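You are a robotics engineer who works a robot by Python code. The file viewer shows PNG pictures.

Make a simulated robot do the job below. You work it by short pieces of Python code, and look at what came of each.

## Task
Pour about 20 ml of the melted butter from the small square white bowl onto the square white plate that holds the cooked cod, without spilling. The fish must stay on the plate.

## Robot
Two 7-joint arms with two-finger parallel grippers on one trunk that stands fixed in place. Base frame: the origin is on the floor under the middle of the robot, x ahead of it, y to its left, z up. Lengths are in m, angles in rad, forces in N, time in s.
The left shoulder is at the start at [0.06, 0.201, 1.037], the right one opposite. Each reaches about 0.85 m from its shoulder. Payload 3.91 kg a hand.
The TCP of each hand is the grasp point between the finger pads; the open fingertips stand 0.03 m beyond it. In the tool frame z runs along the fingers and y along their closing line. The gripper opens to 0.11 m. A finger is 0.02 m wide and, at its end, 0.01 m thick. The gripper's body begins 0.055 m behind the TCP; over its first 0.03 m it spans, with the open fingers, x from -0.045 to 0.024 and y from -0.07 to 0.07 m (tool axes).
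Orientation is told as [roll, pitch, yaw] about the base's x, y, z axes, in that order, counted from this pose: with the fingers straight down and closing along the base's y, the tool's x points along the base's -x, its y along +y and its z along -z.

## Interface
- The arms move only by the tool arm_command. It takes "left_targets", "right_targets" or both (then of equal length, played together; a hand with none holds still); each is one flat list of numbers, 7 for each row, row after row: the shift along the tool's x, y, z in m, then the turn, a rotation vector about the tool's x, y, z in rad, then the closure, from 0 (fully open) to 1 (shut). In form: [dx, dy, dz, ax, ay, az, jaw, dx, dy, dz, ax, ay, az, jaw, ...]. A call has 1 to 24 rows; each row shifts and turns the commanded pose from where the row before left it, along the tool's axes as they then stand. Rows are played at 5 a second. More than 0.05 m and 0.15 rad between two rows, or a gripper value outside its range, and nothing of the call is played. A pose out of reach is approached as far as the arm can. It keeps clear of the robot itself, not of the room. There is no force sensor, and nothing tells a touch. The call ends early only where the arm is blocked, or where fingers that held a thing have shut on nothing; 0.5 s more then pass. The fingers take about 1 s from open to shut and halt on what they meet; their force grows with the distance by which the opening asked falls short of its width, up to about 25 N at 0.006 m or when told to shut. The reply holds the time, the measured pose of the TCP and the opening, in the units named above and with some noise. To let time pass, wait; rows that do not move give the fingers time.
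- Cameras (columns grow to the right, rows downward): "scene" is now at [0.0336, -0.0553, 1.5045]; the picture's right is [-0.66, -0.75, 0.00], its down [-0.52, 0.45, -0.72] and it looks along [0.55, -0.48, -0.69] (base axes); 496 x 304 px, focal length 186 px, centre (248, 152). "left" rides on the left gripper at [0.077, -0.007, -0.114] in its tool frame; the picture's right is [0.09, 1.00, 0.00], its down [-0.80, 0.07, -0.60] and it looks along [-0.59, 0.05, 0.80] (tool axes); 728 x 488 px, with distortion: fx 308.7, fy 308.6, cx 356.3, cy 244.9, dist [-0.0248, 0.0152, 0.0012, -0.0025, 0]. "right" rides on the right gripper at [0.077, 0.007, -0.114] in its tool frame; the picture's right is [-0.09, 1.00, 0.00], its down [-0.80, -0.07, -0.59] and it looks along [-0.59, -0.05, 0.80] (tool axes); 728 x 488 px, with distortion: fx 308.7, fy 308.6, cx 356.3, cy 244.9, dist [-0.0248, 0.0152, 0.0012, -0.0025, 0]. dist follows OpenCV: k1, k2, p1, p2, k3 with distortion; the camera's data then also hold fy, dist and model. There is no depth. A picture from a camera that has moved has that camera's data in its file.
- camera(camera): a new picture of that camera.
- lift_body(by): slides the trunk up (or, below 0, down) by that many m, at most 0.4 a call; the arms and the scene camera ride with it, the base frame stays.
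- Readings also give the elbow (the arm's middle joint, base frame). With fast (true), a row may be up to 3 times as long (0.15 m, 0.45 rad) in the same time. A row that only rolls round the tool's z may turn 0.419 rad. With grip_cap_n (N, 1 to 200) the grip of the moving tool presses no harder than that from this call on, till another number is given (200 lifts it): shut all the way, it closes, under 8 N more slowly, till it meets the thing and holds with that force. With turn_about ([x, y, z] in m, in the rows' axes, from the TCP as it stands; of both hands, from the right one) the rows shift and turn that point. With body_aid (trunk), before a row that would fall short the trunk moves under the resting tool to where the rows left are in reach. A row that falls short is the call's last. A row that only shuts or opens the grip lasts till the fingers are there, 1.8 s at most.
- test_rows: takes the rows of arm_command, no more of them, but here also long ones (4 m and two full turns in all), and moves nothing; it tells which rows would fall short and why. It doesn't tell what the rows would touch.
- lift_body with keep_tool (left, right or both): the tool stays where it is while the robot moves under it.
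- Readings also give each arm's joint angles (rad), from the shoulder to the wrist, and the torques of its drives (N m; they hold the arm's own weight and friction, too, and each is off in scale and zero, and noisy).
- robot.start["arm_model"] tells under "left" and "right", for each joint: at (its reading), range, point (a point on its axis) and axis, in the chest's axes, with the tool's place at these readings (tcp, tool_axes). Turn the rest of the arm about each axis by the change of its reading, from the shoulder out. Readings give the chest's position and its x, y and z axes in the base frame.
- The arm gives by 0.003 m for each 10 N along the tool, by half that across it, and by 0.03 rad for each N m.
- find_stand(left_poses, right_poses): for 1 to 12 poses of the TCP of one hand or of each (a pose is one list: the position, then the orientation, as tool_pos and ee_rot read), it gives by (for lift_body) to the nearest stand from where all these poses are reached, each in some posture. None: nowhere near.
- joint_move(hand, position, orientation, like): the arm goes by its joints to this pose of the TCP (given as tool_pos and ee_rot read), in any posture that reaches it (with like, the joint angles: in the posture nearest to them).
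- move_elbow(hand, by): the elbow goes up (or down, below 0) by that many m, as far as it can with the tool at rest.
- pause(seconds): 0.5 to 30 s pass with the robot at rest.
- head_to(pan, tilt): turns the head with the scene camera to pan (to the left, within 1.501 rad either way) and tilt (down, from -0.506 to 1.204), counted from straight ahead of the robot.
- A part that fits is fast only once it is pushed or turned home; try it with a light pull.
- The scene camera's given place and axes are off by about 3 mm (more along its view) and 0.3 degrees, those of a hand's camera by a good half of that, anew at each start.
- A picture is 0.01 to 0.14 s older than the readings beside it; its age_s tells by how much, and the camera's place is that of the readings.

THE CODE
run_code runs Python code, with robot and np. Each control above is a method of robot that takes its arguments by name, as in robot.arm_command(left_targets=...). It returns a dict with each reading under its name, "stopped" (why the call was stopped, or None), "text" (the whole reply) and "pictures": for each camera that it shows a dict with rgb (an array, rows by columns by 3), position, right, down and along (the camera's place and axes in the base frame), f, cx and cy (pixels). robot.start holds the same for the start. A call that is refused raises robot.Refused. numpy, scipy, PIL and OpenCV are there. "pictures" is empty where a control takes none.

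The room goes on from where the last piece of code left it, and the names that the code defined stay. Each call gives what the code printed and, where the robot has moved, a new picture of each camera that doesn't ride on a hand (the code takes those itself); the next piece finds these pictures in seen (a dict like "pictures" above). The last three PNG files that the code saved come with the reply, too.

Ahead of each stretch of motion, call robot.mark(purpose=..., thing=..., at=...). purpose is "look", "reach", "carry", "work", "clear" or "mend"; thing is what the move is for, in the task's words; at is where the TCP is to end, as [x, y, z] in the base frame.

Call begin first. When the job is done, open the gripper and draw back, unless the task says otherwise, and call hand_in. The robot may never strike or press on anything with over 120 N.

Request:
begin()

```text
The code runs in /workdir/runs/start0.
clock: 0.0
left_tool_pos: [0.3757, -0.0261, 1.2312]
left_ee_rot: [0.0, 0.0, 0.0]
left_finger_gap: 0.1103
left_joint angles: [-0.857, 0.487, -0.037, 1.087, -0.225, 1.822, 0.794]
left_joint torques: [-2.92, -9.48, 1.86, -6.9, -0.08, -0.12, -0.13]
left_elbow: [0.1639, 0.1897, 1.3595]
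right_tool_pos: [0.2661, -0.3586, 1.2359]
right_ee_rot: [0.002, 0.0, 0.0]
right_finger_gap: 0.1101
right_joint angles: [0.813, -0.325, 0.476, 1.487, -0.187, 1.817, -0.407]
right_joint torques: [-0.65, -4.26, 1.3, -6.17, 0.01, 0.03, -0.01]
right_elbow: [-0.0126, -0.2391, 1.3655]
trunk travel left (down, up): [-0.481, 0.109]
chest position: [0.0017, -0.0013, 1.0376]
chest axes: [[1.0, -0.0004, -0.001], [0.0004, 1.0, 0.0007], [0.001, -0.0007, 1.0]]
head pan, tilt: [-0.717, 0.759]
at 0 s; pictures: scene
```

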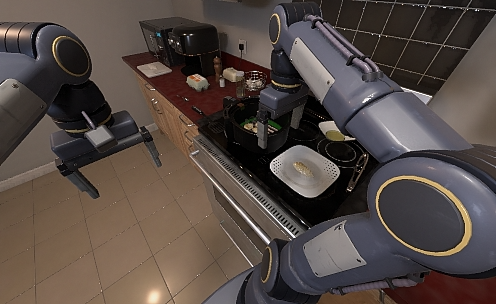

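```python
from PIL import Image
import cv2, json
print(robot.start.keys())
print(robot.start['arm_model'])
P={}
for c in ['scene','left','right']:
    r=robot.camera(camera=c)
    p=r['pictures'][c]; P[c]=p
    print(c,{k:v for k,v in p.items() if k!='rgb'})
    im=Image.fromarray(p['rgb'])
    s=3 if c=='scene' else 2
    im.resize((im.width*s,im.height*s),Image.LANCZOS).save(c+'.png')
print(r['text'])
```

```text
dict_keys(['stopped', 'text', 'clock', 'left_tool_pos', 'left_ee_rot', 'left_finger_gap', 'left_joint angles', 'left_joint torques', 'left_elbow', 'right_tool_pos', 'right_ee_rot', 'right_finger_gap', 'right_joint angles', 'right_joint torques', 'right_elbow', 'trunk travel left (down, up)', 'chest position', 'chest axes', 'head pan, tilt', 'pictures', 'arm_model'])
{'left': {'at': [-0.85713, 0.4873, -0.03648, 1.08699, -0.2255, 1.82212, 0.79395], 'range': [[-2.25147, 2.25147], [-1.46608, 2.05949], [-2.56563, 2.56563], [0.03491, 2.6529], [-2.86234, 2.86234], [-2.00713, 2.00713], [-3.00197, 3.00197]], 'point': [[0.0591, 0.1468, -0.151], [0.059, 0.2021, 0.0001], [0.09, 0.1992, 0.0966], [0.1623, 0.1924, 0.3218], [0.23, 0.1234, 0.3468], [0.374, -0.0231, 0.3998], [0.374, -0.0232, 0.3298]], 'axis': [[-0.0009, 0.3436, 0.9391], [0.7562, 0.6148, -0.2242], [-0.3056, 0.0288, -0.9517], [0.7345, 0.6432, -0.2164], [-0.6785, 0.6908, -0.25], [0.7134, 0.7008, 0.0002], [-0.001, 0.0008, 1.0]], 'slides': [False, False, False, False, False, False, False], 'tcp': [0.3742, -0.0233, 0.1948], 'tool_axes': [[-1.0, 0.0004, -0.001], [0.0004, 1.0, -0.0008], [0.001, -0.0008, -1.0]]}, 'right': {'at': [0.81367, -0.32393, 0.47647, 1.48702, -0.18727, 1.81759, -0.40719], 'range': [[-2.25147, 2.25147], [-1.46608, 2.05949], [-2.56563, 2.56563], [0.03491, 2.6529], [-2.86234, 2.86234], [-2.00713, 2.00713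], [-3.00197, 3.00197]], 'point': [[0.0591, -0.1456, -0.1508], [0.059, -0.2007, 0.0004], [0.0367, -0.2115, 0.0988], [-0.0152, -0.2369, 0.3282], [0.0737, -0.2752, 0.3527], [0.2625, -0.3566, 0.4048], [0.2626, -0.3567, 0.3348]], 'axis': [[0.0009, 0.3422, -0.9396], [0.7266, 0.6453, 0.2357], [-0.2196, -0.107, 0.9697], [0.3472, 0.9203, 0.1802], [0.8902, -0.3839, 0.2454], [0.396, 0.9182, -0.0003], [0.0009, -0.0007, -1.0]], 'slides': [False, False, False, False, False, False, False], 'tcp': [0.2627, -0.3568, 0.1998], 'tool_axes': [[-1.0, 0.0001, -0.0009], [0.0001, 1.0, -0.0007], [0.0009, -0.0007, -1.0]]}}
scene {'position': array([ 0.0336, -0.0553,  1.5045]), 'right': array([-6.577e-01, -7.533e-01,  1.000e-04]), 'down': array([-0.5192,  0.4532, -0.7246]), 'along': array([ 0.5458, -0.4766, -0.6891]), 'f': 186.2, 'cx': 248.0, 'cy': 152.0, 'age_s': 0.033}
left {'position': array([ 0.2982, -0.0308,  1.3452]), 'right': array([-0.0884,  0.9961,  0.0013]), 'down': array([0.802 , 0.0704, 0.5932]), 'along': array([ 0.5908,  0.0534, -0.8051]), 'f': 308.7, 'cx': 356.3, 'cy': 244.9, 'fy': 308.6, 'dist': array([-0.0248,  0.0152,  0.0012, -0.0025,  0.    ]), 'model': 'radial', 'age_s': 0.036}
right {'position': array([ 0.1885, -0.3511,  1.3507]), 'right': array([ 8.860e-02,  9.961e-01, -2.000e-04]), 'down': array([ 0.8012, -0.0711,  0.5942]), 'along': array([ 0.5918, -0.0528, -0.8044]), 'f': 308.7, 'cx': 356.3, 'cy': 244.9, 'fy': 308.6, 'dist': array([-0.0248,  0.0152,  0.0012, -0.0025,  0.    ]), 'model': 'radial', 'age_s': 0.024}
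taken
at 0 s; pictures: scene.png, left.png, right.png
```

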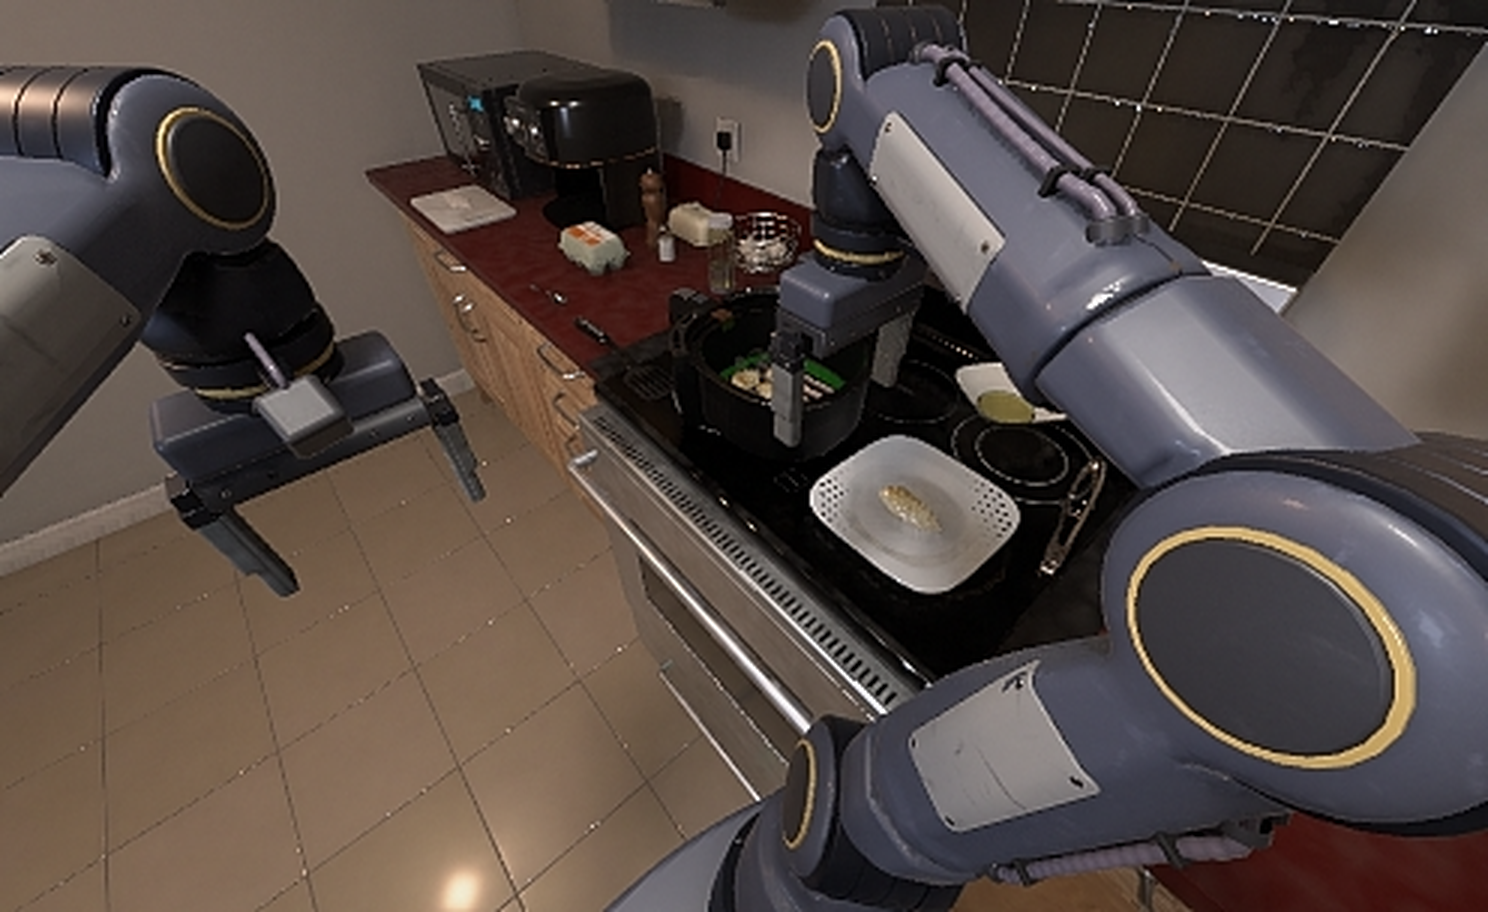

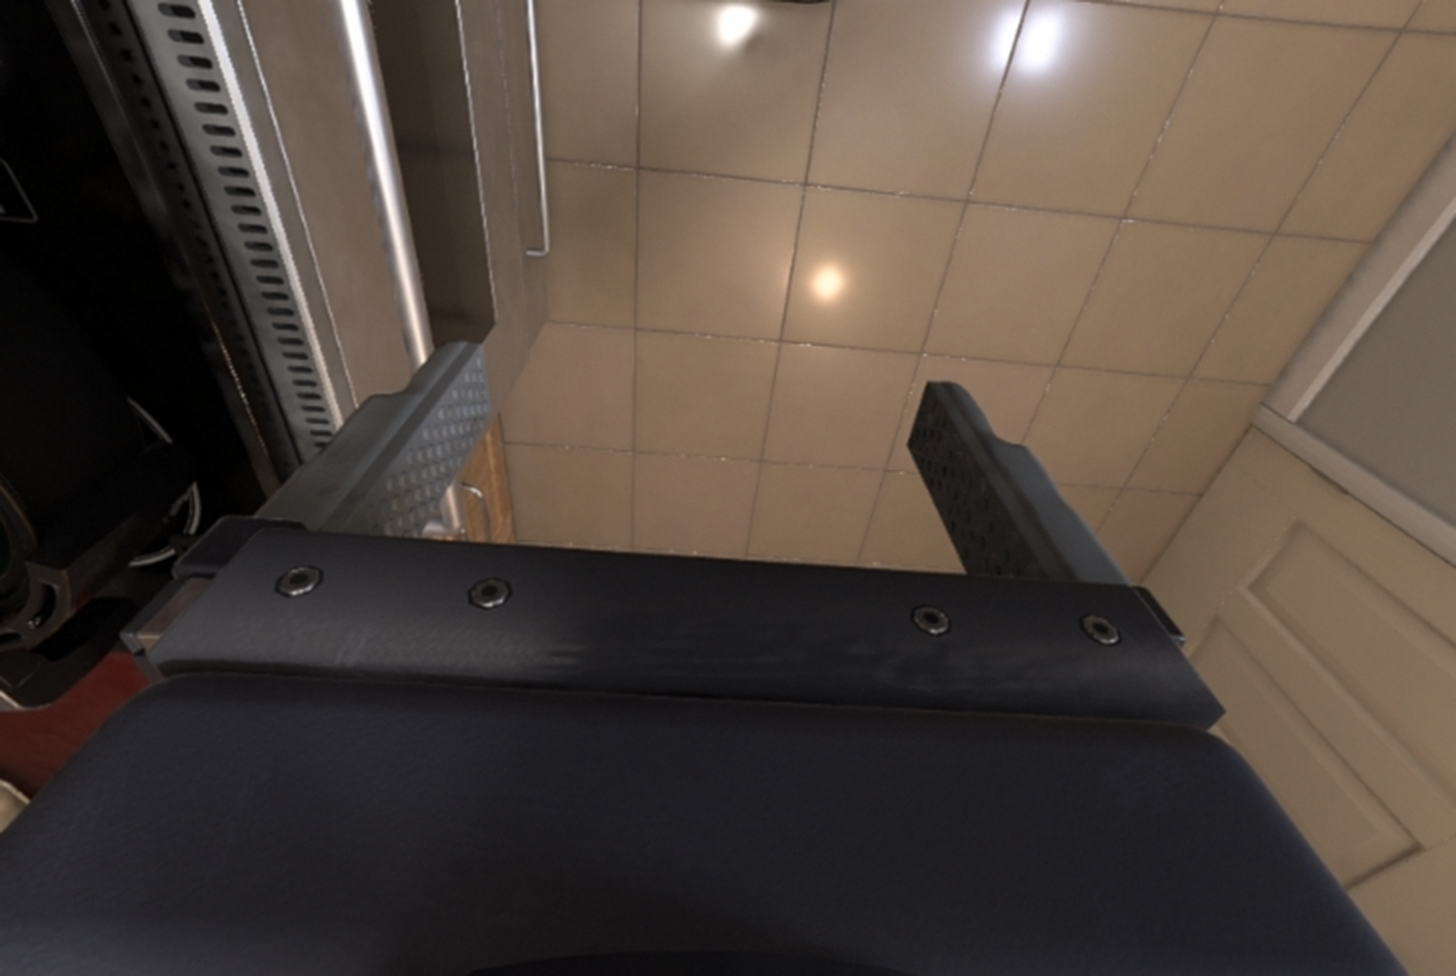

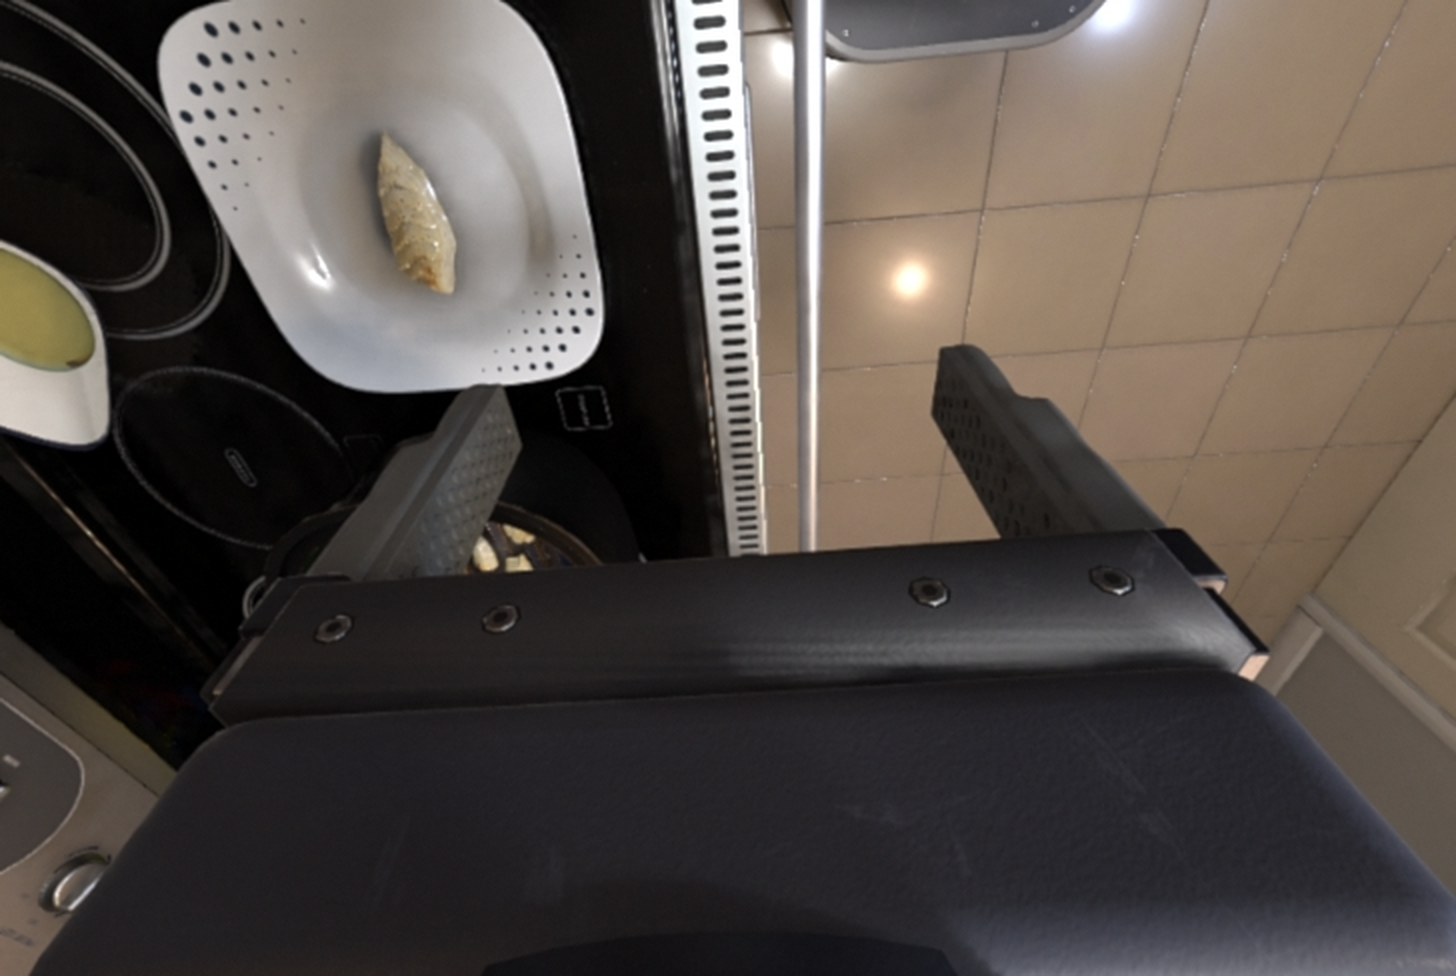

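```python
from scipy.spatial.transform import Rotation as Rot
def ray(p,u,v):
    if 'dist' in p:
        K=np.array([[p['f'],0,p['cx']],[0,p['fy'],p['cy']],[0,0,1.]])
        x,y=cv2.undistortPoints(np.array([[[u,v]]],float),K,np.array(p['dist']))[0,0]
    else:
        x=(u-p['cx'])/p['f'];y=(v-p['cy'])/p['f']
    d=p['right']*x+p['down']*y+p['along']
    return np.array(p['position']),d/np.linalg.norm(d)
def onz(p,u,v,z):
    o,d=ray(p,u,v);return o+d*(z-o[2])/d[2]
def tri(obs):
    A=np.zeros((3,3));b=np.zeros(3);rs=[ray(*o) for o in obs]
    for o,d in rs:
        M=np.eye(3)-np.outer(d,d);A+=M;b+=M@o
    X=np.linalg.solve(A,b)
    return X,[float(np.linalg.norm(np.cross(X-o,d))) for o,d in rs]
def proj(p,X):
    X=np.atleast_2d(np.array(X,float))-p['position']
    c=np.stack([X@p['right'],X@p['down'],X@p['along']],1)
    if 'dist' in p:
        K=np.array([[p['f'],0,p['cx']],[0,p['fy'],p['cy']],[0,0,1.]])
        return cv2.projectPoints(c,np.zeros(3),np.zeros(3),K,np.array(p['dist']))[0][:,0]
    return c[:,:2]/c[:,2:]*p['f']+[p['cx'],p['cy']]
def crop(p,x0,y0,x1,y1,s,name,grid=10,pts=None,gamma=1.0):
    a=p['rgb'][y0:y1,x0:x1]
    if gamma!=1: a=(255*(a/255.)**gamma).astype(np.uint8)
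    a=cv2.resize(a,None,fx=s,fy=s,interpolation=cv2.INTER_CUBIC).copy()
    for x in range((x0//grid+1)*grid,x1,grid):
        X=int((x-x0+.5)*s); cv2.line(a,(X,0),(X,8),(0,255,255),1); cv2.putText(a,str(x),(X-12,20),0,.38,(0,255,255),1)
    for y in range((y0//grid+1)*grid,y1,grid):
        Y=int((y-y0+.5)*s); cv2.line(a,(0,Y),(8,Y),(0,255,255),1); cv2.putText(a,str(y),(10,Y+4),0,.38,(0,255,255),1)
    if pts is not None:
        for u,v in pts:
            cv2.circle(a,(int((u-x0+.5)*s),int((v-y0+.5)*s)),2,(255,0,0),-1)
    Image.fromarray(a).save(name)
P0=dict(P)
crop(P['scene'],260,105,380,205,10,'a.png')
crop(P['right'],0,0,320,250,4,'b.png',20)
S=P['scene'];R_=P['right']
print('fish tip',tri([(S,941/3,529/3),(R_,385/2,130/2)]))
print('fish tip2',tri([(S,882/3,490/3),(R_,447/2,292/2)]))
```

```text
fish tip (array([ 0.212512  , -0.54542027,  0.94025817]), [0.002346499615796399, 0.00234649961579639])
fish tip2 (array([ 0.30625057, -0.54060061,  0.94291229]), [0.0034333969592860265, 0.0034333969592860373])
at 0 s; pictures: a.png, b.png
```

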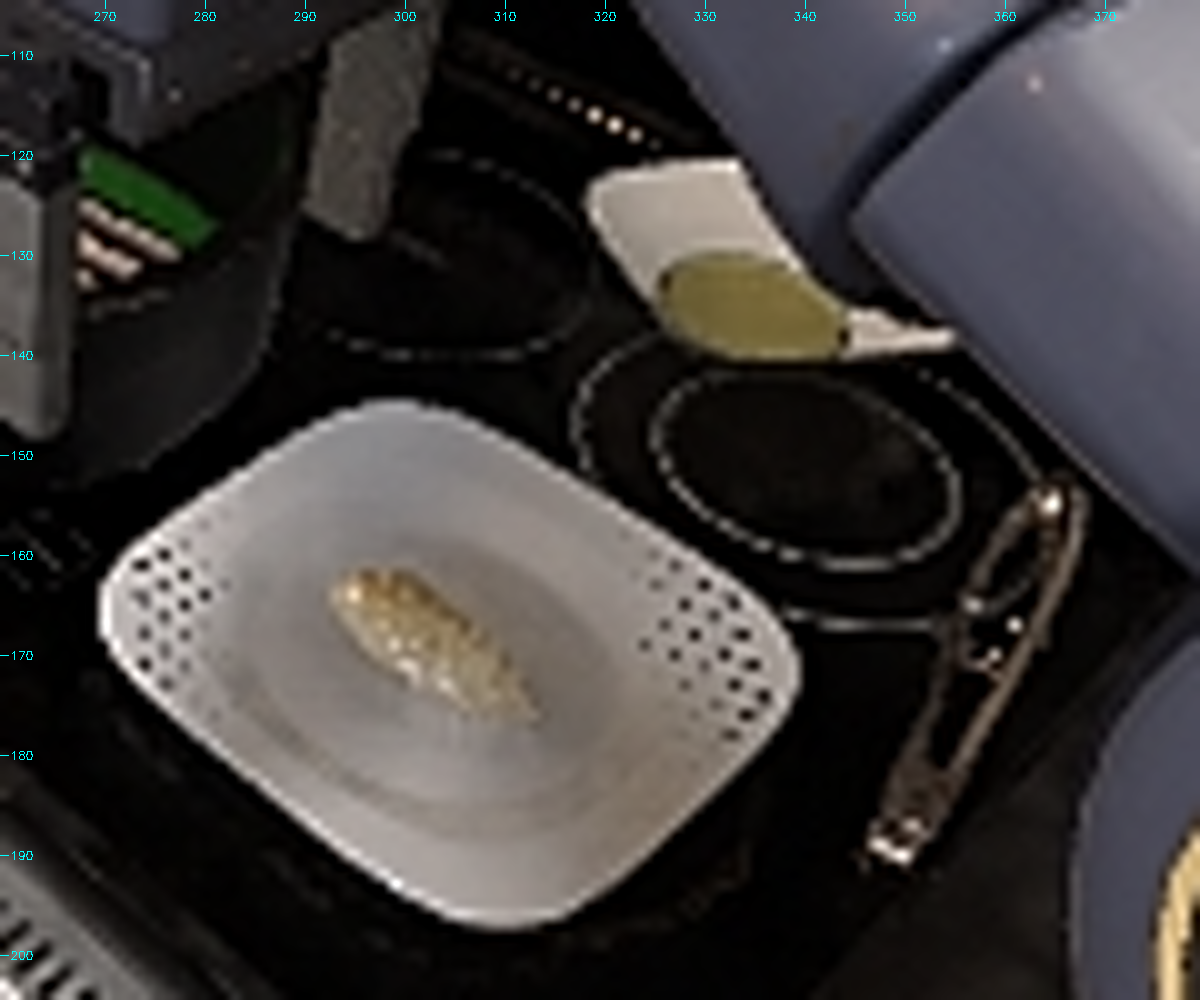

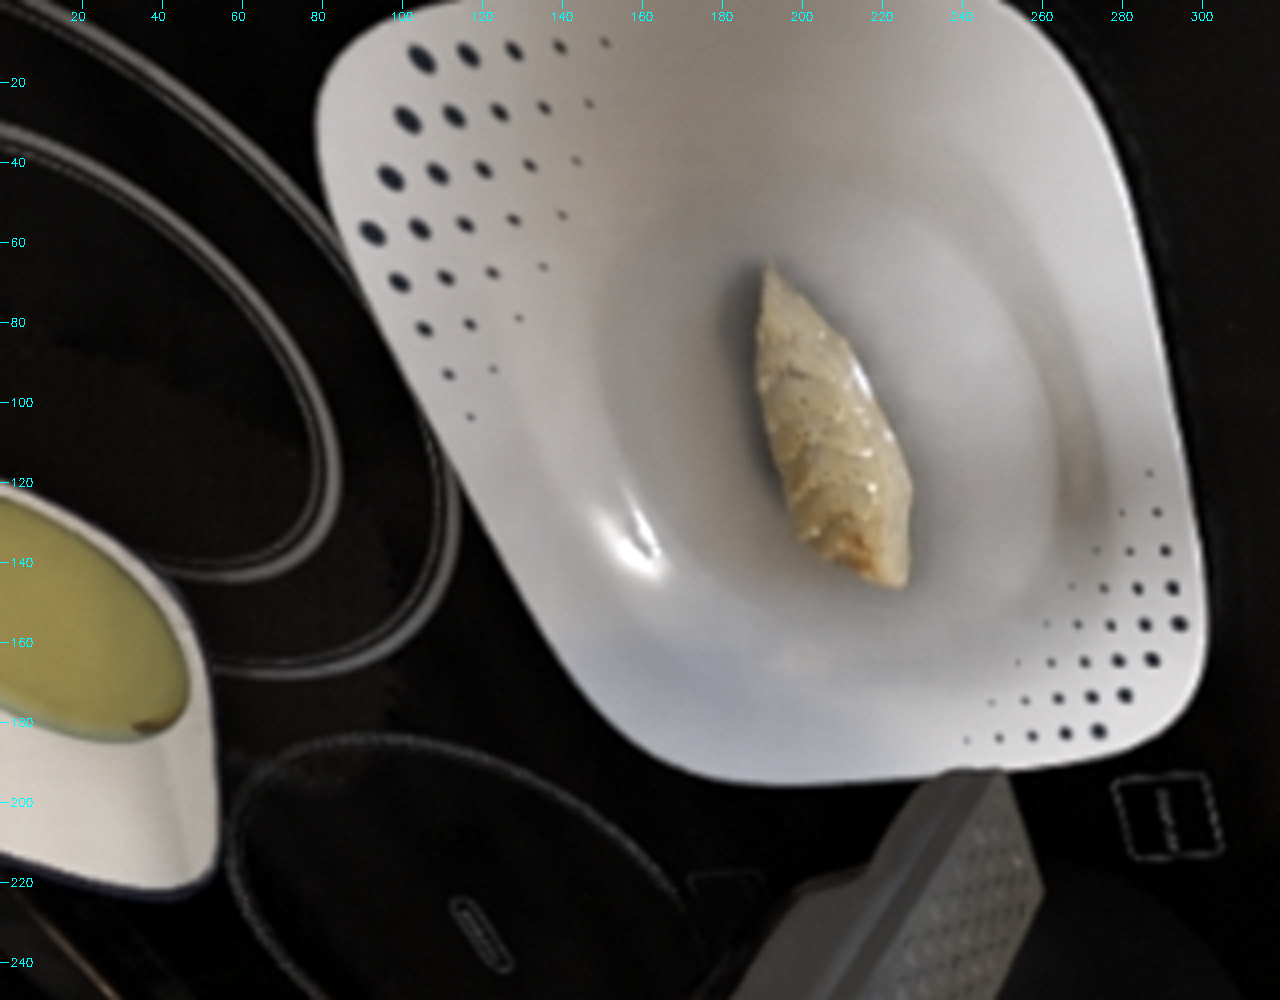

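```python
print('corner',tri([(S,318.3,124),(R_,49,220)]))
print('dark',tri([(S,326,133),(R_,36,181)]))
print('mark',tri([(S,301.5,129.5),(R_,119.5,233)]))
print('dot',tri([(S,273.7,161),(R_,274,182)]))
print('dot',tri([(S,274,171),(R_,294,155)]))
for z in [.92,.93]:
  print(z,onz(S,301.5,129.5,z),onz(R_,119.5,233,z))
for z in [.96,.98,1.0]:
  print(z,[onz(S,u,v,z).round(3) for u,v in [(318.3,124),(355,138),(334,120),(330,140),(335,135)]])
print([onz(S,u,v,.95).round(3) for u,v in [(269,166),(299,144),(340,172),(310,197)]])
print('tongs',[onz(S,u,v,.93).round(3) for u,v in [(366,154),(349,190)]])
def ortho(p,z,xr,yr,res,name=None,gamma=1):
    xs=np.arange(xr[1],xr[0],-res);ys=np.arange(yr[1],yr[0],-res)
    X,Y=np.meshgrid(xs,ys,indexing='ij')
    pts=np.stack([X.ravel(),Y.ravel(),np.full(X.size,z)],1)
    c=pts-p['position'];c=np.stack([c@p['right'],c@p['down'],c@p['along']],1)
    x=c[:,0]/c[:,2];y=c[:,1]/c[:,2]
    if 'dist' in p:
        k1,k2,p1,p2,k3=p['dist'];r2=x*x+y*y;f=1+k1*r2+k2*r2*r2
        x,y=x*f+2*p1*x*y+p2*(r2+2*x*x),y*f+p1*(r2+2*y*y)+2*p2*x*y
    u=x*p['f']+p['cx'];v=y*p.get('fy',p['f'])+p['cy'];u[c[:,2]<=0]=-10
    a=cv2.remap(p['rgb'],u.reshape(X.shape).astype('f4'),v.reshape(X.shape).astype('f4'),cv2.INTER_CUBIC)
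    if gamma!=1: a=(255*(a/255.)**gamma).astype(np.uint8)
    st=.05 if xr[1]-xr[0]>.3 else .02
    for x in np.arange(np.ceil(xr[0]/st)*st,xr[1],st):
        i=int((xr[1]-x)/res);cv2.line(a,(0,i),(8,i),(0,255,255));cv2.putText(a,'%.2f'%x,(10,i+4),0,.38,(0,255,255))
    for y in np.arange(np.ceil(yr[0]/st)*st,yr[1],st):
        j=int((yr[1]-y)/res);cv2.line(a,(j,0),(j,8),(0,255,255));cv2.putText(a,'%.2f'%y,(j-18,20),0,.38,(0,255,255))
    if name: Image.fromarray(a).save(name)
    return a
ortho(S,.925,(-.1,.9),(-1.2,-.2),.001,'a.png',.6)
crop(S,180,0,496,220,4,'b.png',20,gamma=.6)
```

```text
corner (array([ 0.38345126, -0.82149293,  0.96688185]), [0.002655425349264603, 0.0026554253492645148])
dark (array([ 0.34191988, -0.85116708,  0.91929256]), [0.001563546902596806, 0.001563546902596676])
mark (array([ 0.4304695 , -0.75764483,  0.93926429]), [0.0025127515072898743, 0.0025127515072899853])
dot (array([ 0.36286775, -0.48256791,  0.95065229]), [0.00040155657540940894, 0.0004015565754092862])
dot (array([ 0.32881231, -0.44825075,  0.94440987]), [0.0008499125572032445, 0.0008499125572032626])
0.92 [ 0.44129874 -0.78195624  0.92      ] [ 0.44448029 -0.7761802   0.92      ]
0.93 [ 0.43432357 -0.76952414  0.93      ] [ 0.43853693 -0.76631068  0.93      ]
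0.96 [array([ 0.386, -0.834,  0.96 ]), array([ 0.211, -0.865,  0.96 ]), array([ 0.353, -0.926,  0.96 ]), array([ 0.279, -0.765,  0.96 ]), array([ 0.284, -0.816,  0.96 ])]
0.98 [array([ 0.373, -0.805,  0.98 ]), array([ 0.205, -0.835,  0.98 ]), array([ 0.341, -0.894,  0.98 ]), array([ 0.27 , -0.739,  0.98 ]), array([ 0.274, -0.788,  0.98 ])]
1.0 [array([ 0.36 , -0.776,  1.   ]), array([ 0.198, -0.805,  1.   ]), array([ 0.33 , -0.862,  1.   ]), array([ 0.261, -0.713,  1.   ]), array([ 0.265, -0.76 ,  1.   ])]
[array([ 0.356, -0.449,  0.95 ]), array([ 0.361, -0.647,  0.95 ]), array([ 0.153, -0.634,  0.95 ]), array([ 0.163, -0.452,  0.95 ])]
tongs [array([ 0.135, -0.838,  0.93 ]), array([ 0.091, -0.599,  0.93 ])]
at 0 s; pictures: a.png, b.png
```

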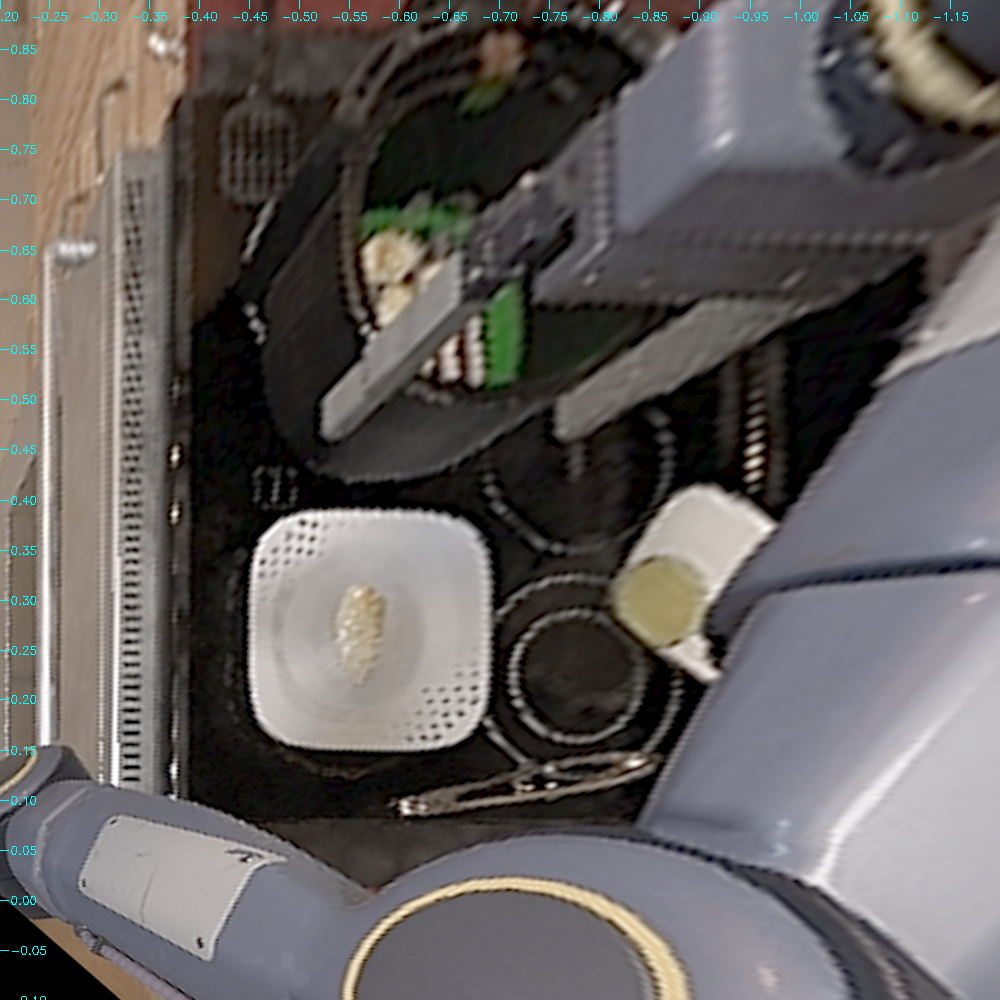

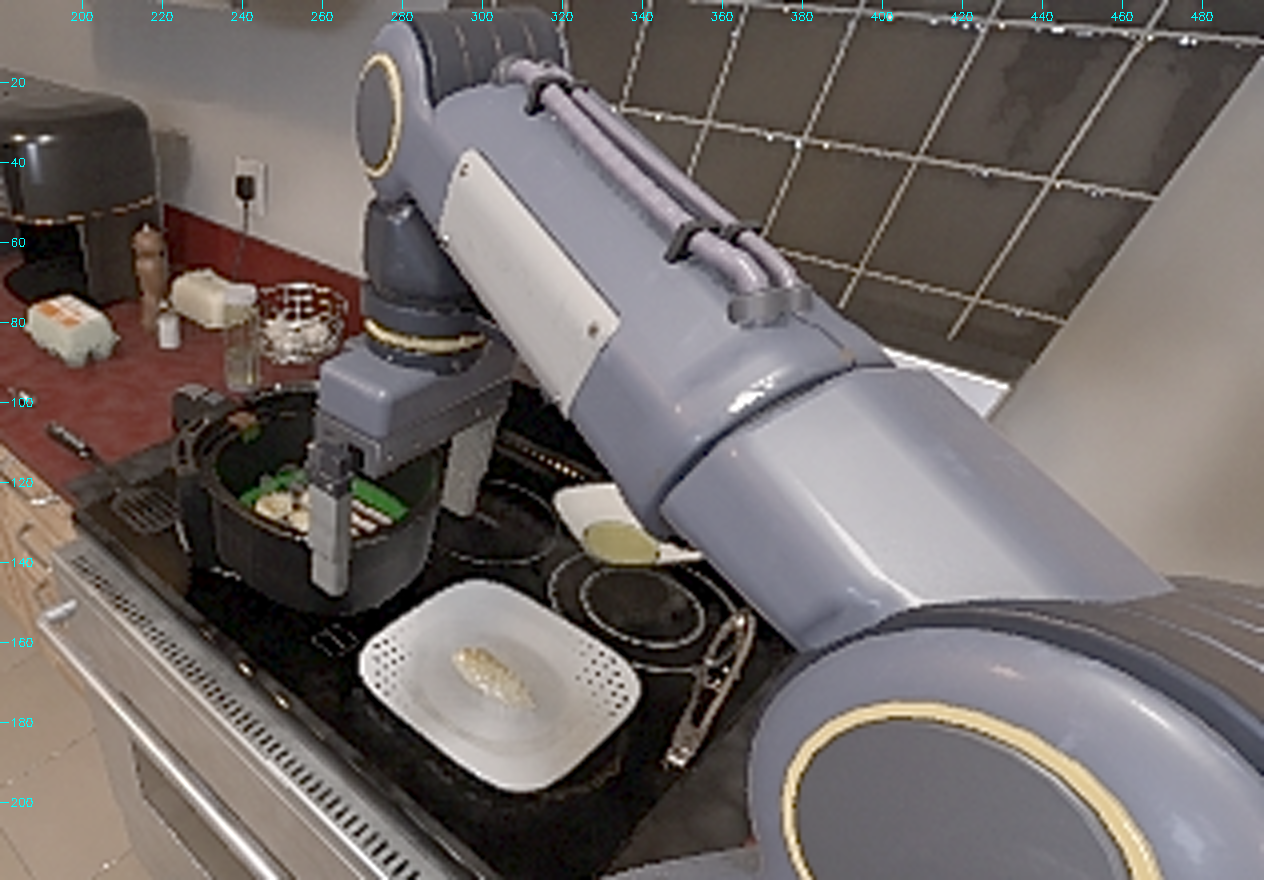

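```python
from scipy.spatial.transform import Slerp
R0=np.diag([-1.,1,-1])
def e2R(e): return Rot.from_euler('xyz',e).as_matrix()@R0
def R2e(R): return Rot.from_matrix(R@R0).as_euler('xyz')
def rv(v): return Rot.from_rotvec(v).as_matrix()
def lean(dirdeg,a):  # tool z (down) swings toward heading dirdeg
    d=np.array([np.cos(np.radians(dirdeg)),np.sin(np.radians(dirdeg)),0]);return rv(np.cross([0,0,-1.],d)*np.radians(a))
def mkrows(p,R,poses,jaws):
    out=[]
    if np.isscalar(jaws): jaws=[jaws]*len(poses)
    for (q,Q),j in zip(poses,jaws):
        out+=list(R.T@(q-p))+list(Rot.from_matrix(R.T@Q).as_rotvec())+[j];p,R=q,Q
    return [float(x) for x in out]
def seg(p,R,q,Q,n,ease=True):
    t=np.arange(1,n+1)/n
    if ease: t=t*t*(3-2*t)
    w=Rot.from_matrix(R.T@Q).as_rotvec()
    return [(p+(q-p)*s,R@rv(w*s)) for s in t]
p0=np.array(robot.start['right_tool_pos']);Q0=e2R(robot.start['right_ee_rot'])
camT={k:Q0.T@(R_[k]-(p0 if k=='position' else 0)) for k in ['position','right','down','along']}
print(camT)
def vcam(p,R):
    c=dict(R_);
    for k in camT:c[k]=R@camT[k]+(p if k=='position' else 0)
    return c
W1=np.array([.225,-.68,1.14]);Q1=lean(-37,15)@e2R([0,0,np.radians(-75)])
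bc=np.array([[.38,-.82,.975],[.28,-.745,.975],[.205,-.84,.975],[.305,-.915,.975]])
print(proj(vcam(W1,Q1),bc))
rows=mkrows(p0,Q0,seg(p0,Q0,W1,Q1,15),0)
print(np.abs(np.array(rows).reshape(-1,7)).max(0))
print(robot.test_rows(right_targets=rows)['text'])
G=np.array([.245,-.795,.975]);QG=lean(-37,30)@e2R([0,0,np.radians(-127)])
print(robot.test_rows(right_targets=mkrows(p0,Q0,[(W1,Q1),(G,QG)],0))['text'])
```

```text
{'position': array([ 0.0776    ,  0.00772958, -0.11478477]), 'right': array([-0.0886    ,  0.99609761,  0.0021922 ]), 'down': array([-0.8012    , -0.06991146, -0.59434101]), 'along': array([-0.5918    , -0.05440869,  0.80429279])}
[[431.52896677 221.83935066]
 [367.94760657 164.35309758]
 [288.15054512 231.55784667]
 [359.33839201 270.69148115]]
[1.86592923e-02 3.02837898e-02 1.03262123e-02 7.58691959e-05
 2.82242105e-02 1.29884944e-01 0.00000000e+00]
every row is in reach
every row is in reach
at 0 s; pictures: scene
```

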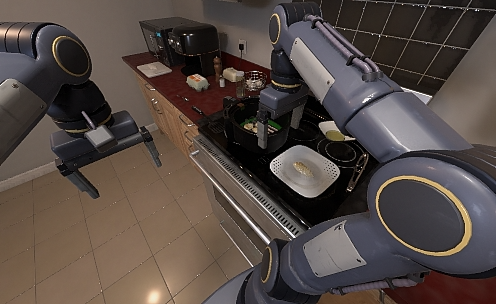

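```python
W1=np.array([.225,-.69,1.14])
robot.mark(purpose='reach',thing='small square white bowl of melted butter',at=[.245,-.795,.975])
cmd=[p0,Q0]
LOG=[]
def go(poses,jaws,**kw):
    global cmd,last
    r=robot.arm_command(right_targets=mkrows(cmd[0],cmd[1],poses,jaws),**kw)
    cmd=list(poses[-1]);last=r
    pm=np.array(r['right_tool_pos']);Rm=e2R(r['right_ee_rot'])
    print('t',r['clock'],'stopped',r['stopped'],'pos',pm,'err',(pm-cmd[0]).round(4),Rot.from_matrix(Rm@cmd[1].T).as_rotvec().round(4),'gap',r['right_finger_gap'],'q',r['right_joint angles'],'elb',r['right_elbow'])
    LOG.append(r);return r
def snap(c='right',n=1):
    ps=[robot.camera(camera=c)['pictures'][c] for i in range(n)]
    p=dict(ps[0]);p['rgb']=np.mean([q['rgb'] for q in ps],0).round().astype(np.uint8)
    for k in ['position','right','down','along']:p[k]=np.mean([q[k] for q in ps],0)
    return p
def show(p,name,s=2):
    Image.fromarray(cv2.resize(p['rgb'],None,fx=s,fy=s,interpolation=cv2.INTER_CUBIC)).save(name)
r=go(seg(p0,Q0,W1,Q1,15),0)
print(r['text'])
R1=snap(n=4);S1=snap('scene',4)
show(R1,'a.png');crop(R1,260,130,460,290,6,'b.png');show(S1,'c.png',3)
```

```text
t 4.2 stopped None pos [ 0.2228 -0.6898  1.1408] err [-0.0022  0.0002  0.0008] [-0.0055  0.0032 -0.002 ] gap 0.1101 q [1.138, 0.147, -0.098, 1.079, 0.047, 1.363, 0.044] elb [0.0841, -0.3553, 1.3345]
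clock: 4.2
left_tool_pos: [0.3758, -0.0261, 1.2312]
left_ee_rot: [0.002, 0.0, 0.0]
left_finger_gap: 0.1103
left_joint angles: [-0.857, 0.487, -0.037, 1.087, -0.225, 1.824, 0.792]
left_joint torques: [-3.0, -9.18, 1.89, -6.94, -0.05, -0.12, -0.11]
left_elbow: [0.1622, 0.192, 1.362]
right_tool_pos: [0.2228, -0.6898, 1.1408]
right_ee_rot: [0.159, -0.21, -1.327]
right_finger_gap: 0.1101
right_joint angles: [1.138, 0.147, -0.098, 1.079, 0.047, 1.363, 0.044]
right_joint torques: [-0.69, -12.68, 0.46, -6.92, 0.28, -0.13, -0.06]
right_elbow: [0.0841, -0.3553, 1.3345]
right joints allow a turn about the tool's z of: [2.967, -3.142]
trunk travel left (down, up): [-0.481, 0.109]
chest position: [0.0018, -0.0014, 1.0365]
chest axes: [[1.0, 0.0, -0.0011], [0.0, 1.0, 0.0014], [0.0011, -0.0014, 1.0]]
head pan, tilt: [-0.717, 0.759]
at 4 s; pictures: scene, a.png, b.png, c.png
```

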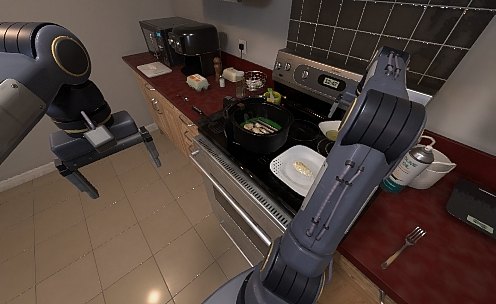

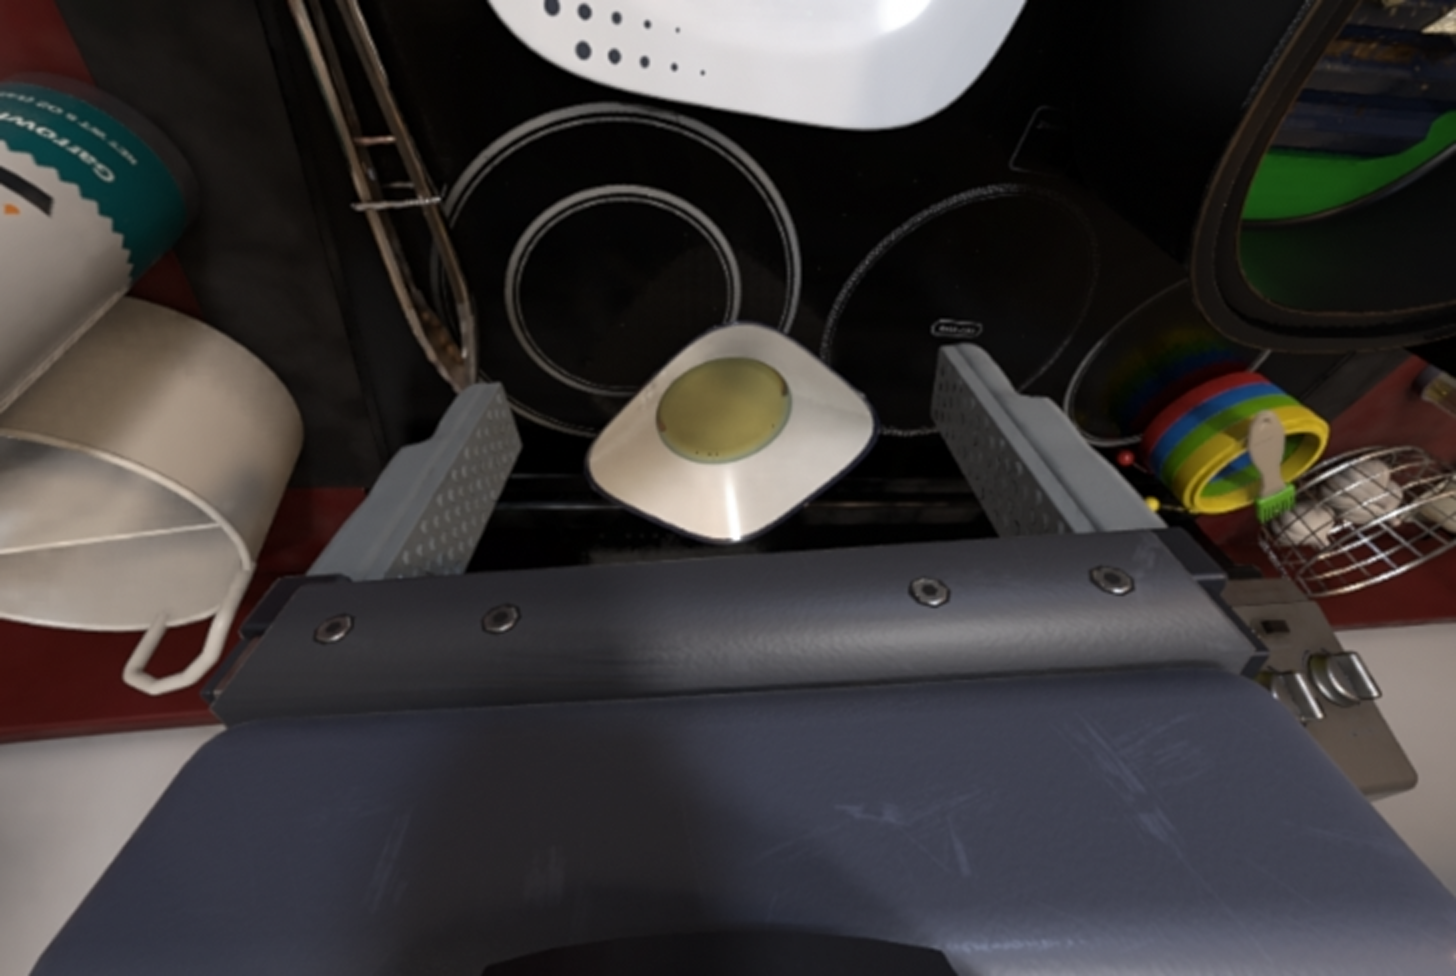

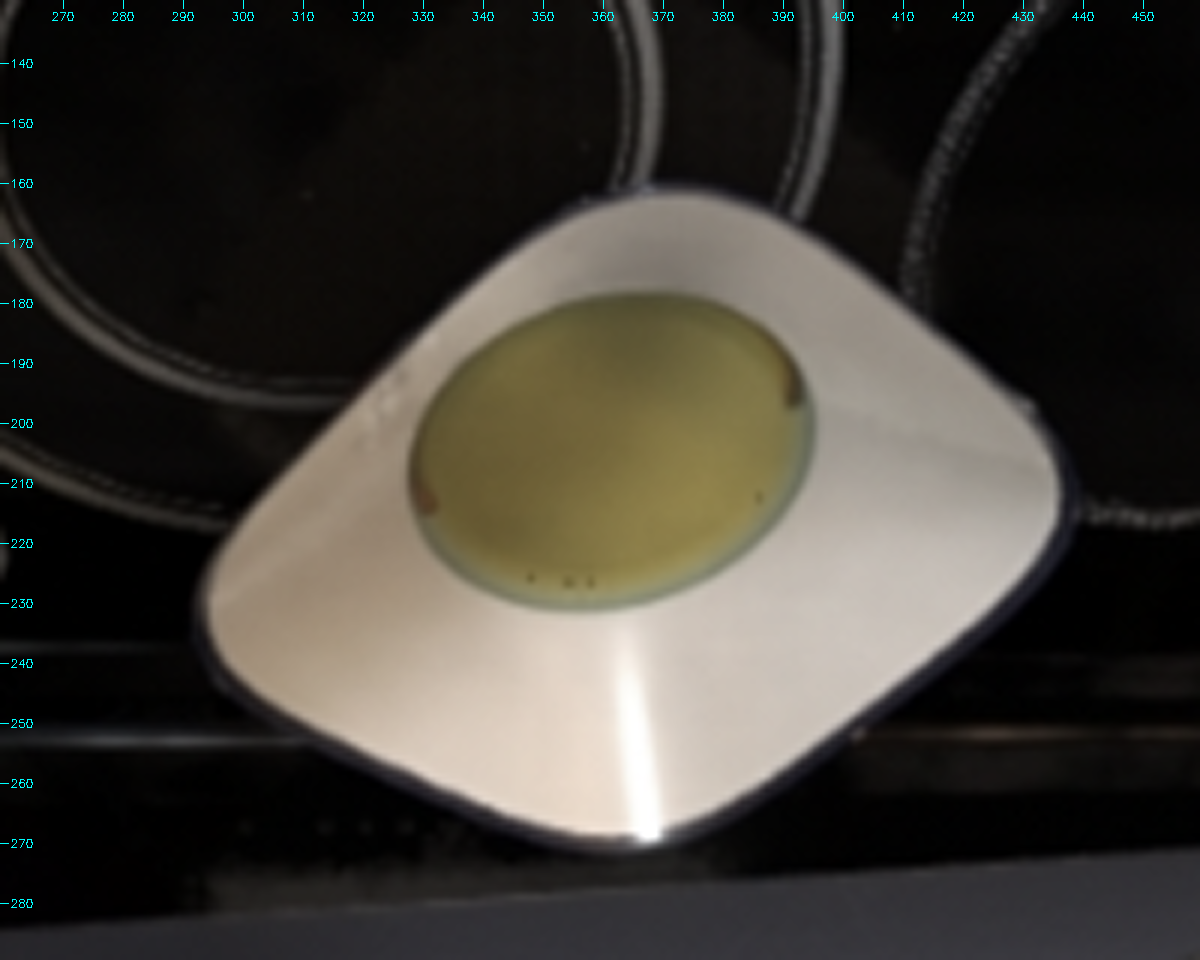

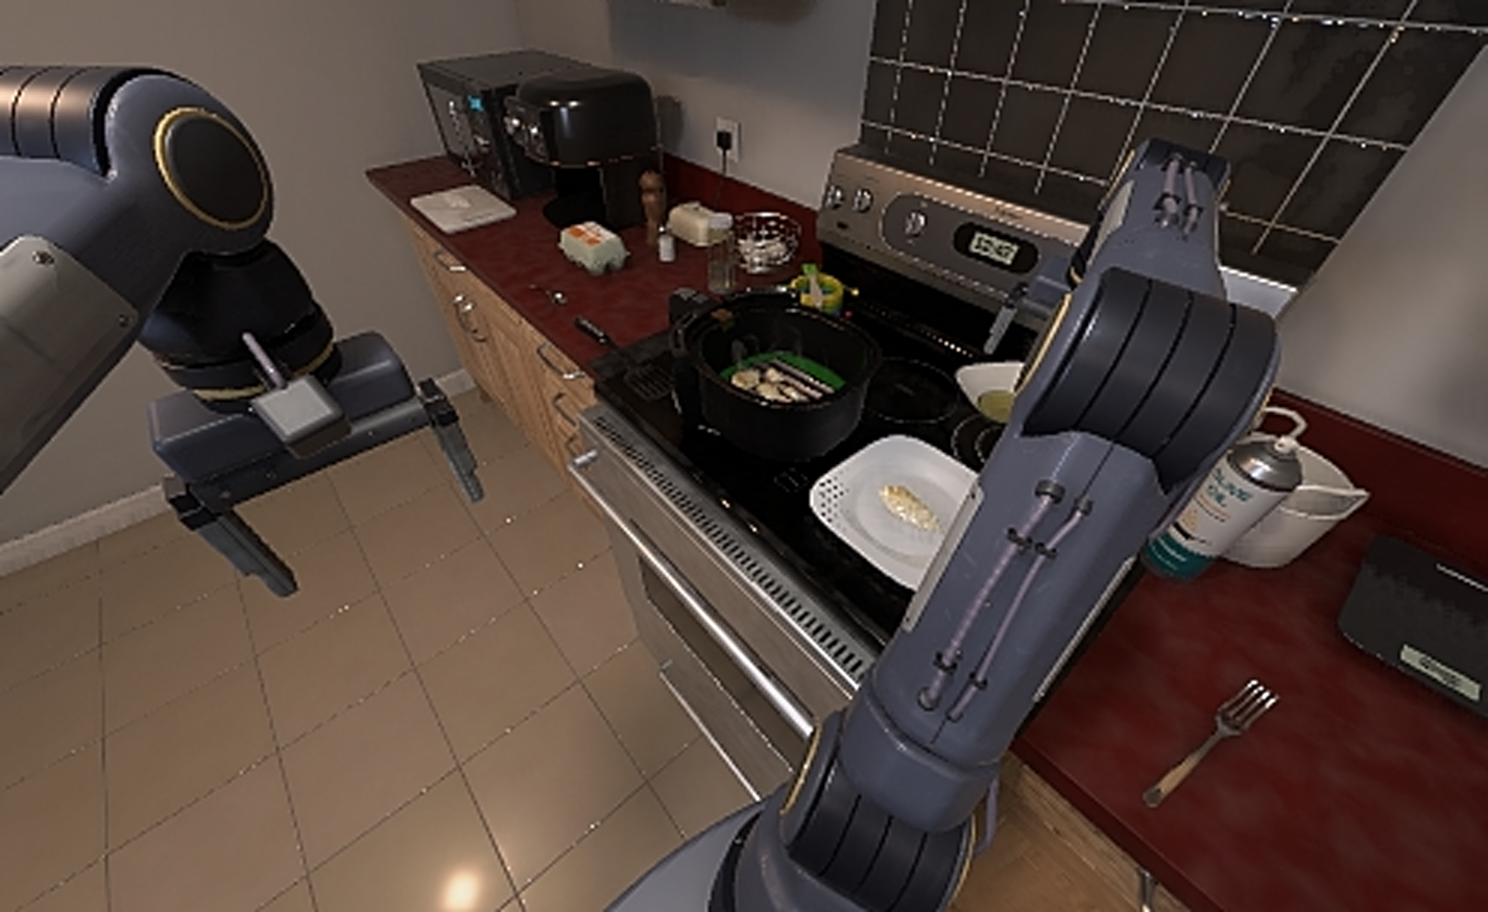

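```python
from scipy.optimize import least_squares
from scipy.spatial import cKDTree
from scipy import ndimage as ndi
print('mark',tri([(R1,478,164.3),(R_,119.5,233)]),tri([(R1,478,164.3),(S,301.5,129.5)]))
print('dark',tri([(R1,391.8,196),(R_,35,181)]))
def contour(field,seed,thr,up=4,box=None):
    f=cv2.resize(field.astype('f4'),None,fx=up,fy=up,interpolation=cv2.INTER_CUBIC)
    m=f>thr
    if box:
        b=np.zeros_like(m);b[box[1]*up:box[3]*up,box[0]*up:box[2]*up]=1;m&=b
    lab,_=ndi.label(m);m=ndi.binary_fill_holes(lab==lab[int(seed[1]*up),int(seed[0]*up)])
    c=max(cv2.findContours(m.astype('u1'),cv2.RETR_EXTERNAL,cv2.CHAIN_APPROX_NONE)[0],key=len)[:,0]
    return (c+.5)/up-.5
def rays(p,uv):
    uv=np.array(uv,float)
    if 'dist' in p:
        K=np.array([[p['f'],0,p['cx']],[0,p['fy'],p['cy']],[0,0,1.]])
        xy=cv2.undistortPoints(uv[:,None],K,np.array(p['dist']))[:,0]
    else: xy=(uv-[p['cx'],p['cy']])/p['f']
    return xy[:,:1]*p['right']+xy[:,1:]*p['down']+p['along']
def onzs(p,uv,z):
    d=rays(p,uv);return p['position']+d*((z-p['position'][2])/d[:,2])[:,None]
def red(p): return p['rgb'][...,0].astype(float)
def yel(p):
    a=p['rgb'].astype(float);return (a[...,1]-a[...,2])/(a[...,1]+20)
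rim1=contour(red(R1),(400,225),95); rim0=contour(red(R_),(20,200),120,box=(0,118,56,230)); rim0=rim0[rim0[:,0]>2]
rimS=contour(red(S),(325,126),85); rimS=rimS[(rimS[:,0]<332)|(rimS[:,1]>138.5)]
liq1=contour(-R1['rgb'][...,2].astype(float),(360,205),-95); 
liq1=contour(yel(R1),(360,205),.2);liq0=contour(yel(R_),(15,160),.2);liq0=liq0[liq0[:,0]>2]
for nm,a,b,pb in [('rim',rim1,rim0,R_),('rimS',rim1,rimS,S),('liq',liq1,liq0,R_)]:
    res=[]
    for z in np.arange(.92,1.0,.002):
        res.append((np.mean(cKDTree(onzs(R1,a,z)).query(onzs(pb,b,z))[0]),z))
    print(nm,sorted(res)[:3])
crop(R1,260,130,460,290,6,'a.png',pts=np.r_[rim1[::8],liq1[::8]])
A=[np.hstack([ortho(p,z,(.18,.40),(-.94,-.72),.0005) for p in [R1,R_,S]]) for z in (.94,.98)]
Image.fromarray(np.vstack(A)).save('b.png')
```

```text
mark (array([ 0.44438404, -0.77521147,  0.9222159 ]), [0.0011735990769891308, 0.001173599076989034]) (array([ 0.4357573 , -0.76976384,  0.93135913]), [0.0019897300264568926, 0.001989730026456889])
dark (array([ 0.33051151, -0.81562971,  0.94838535]), [0.0017964743384680459, 0.0017964743384679606])
rim [(np.float64(0.005506061244580486), np.float64(0.9760000000000001)), (np.float64(0.005540691393113768), np.float64(0.9780000000000001)), (np.float64(0.005643946326649853), np.float64(0.9800000000000001))]
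rimS [(np.float64(0.0029761590944026844), np.float64(0.9720000000000001)), (np.float64(0.0030027879614521733), np.float64(0.9700000000000001)), (np.float64(0.0030376629155595878), np.float64(0.9740000000000001))]
liq [(np.float64(0.0012947950649591794), np.float64(0.926)), (np.float64(0.0013135144932830388), np.float64(0.928)), (np.float64(0.001358854411108766), np.float64(0.924))]
at 4 s; pictures: a.png, b.png
```

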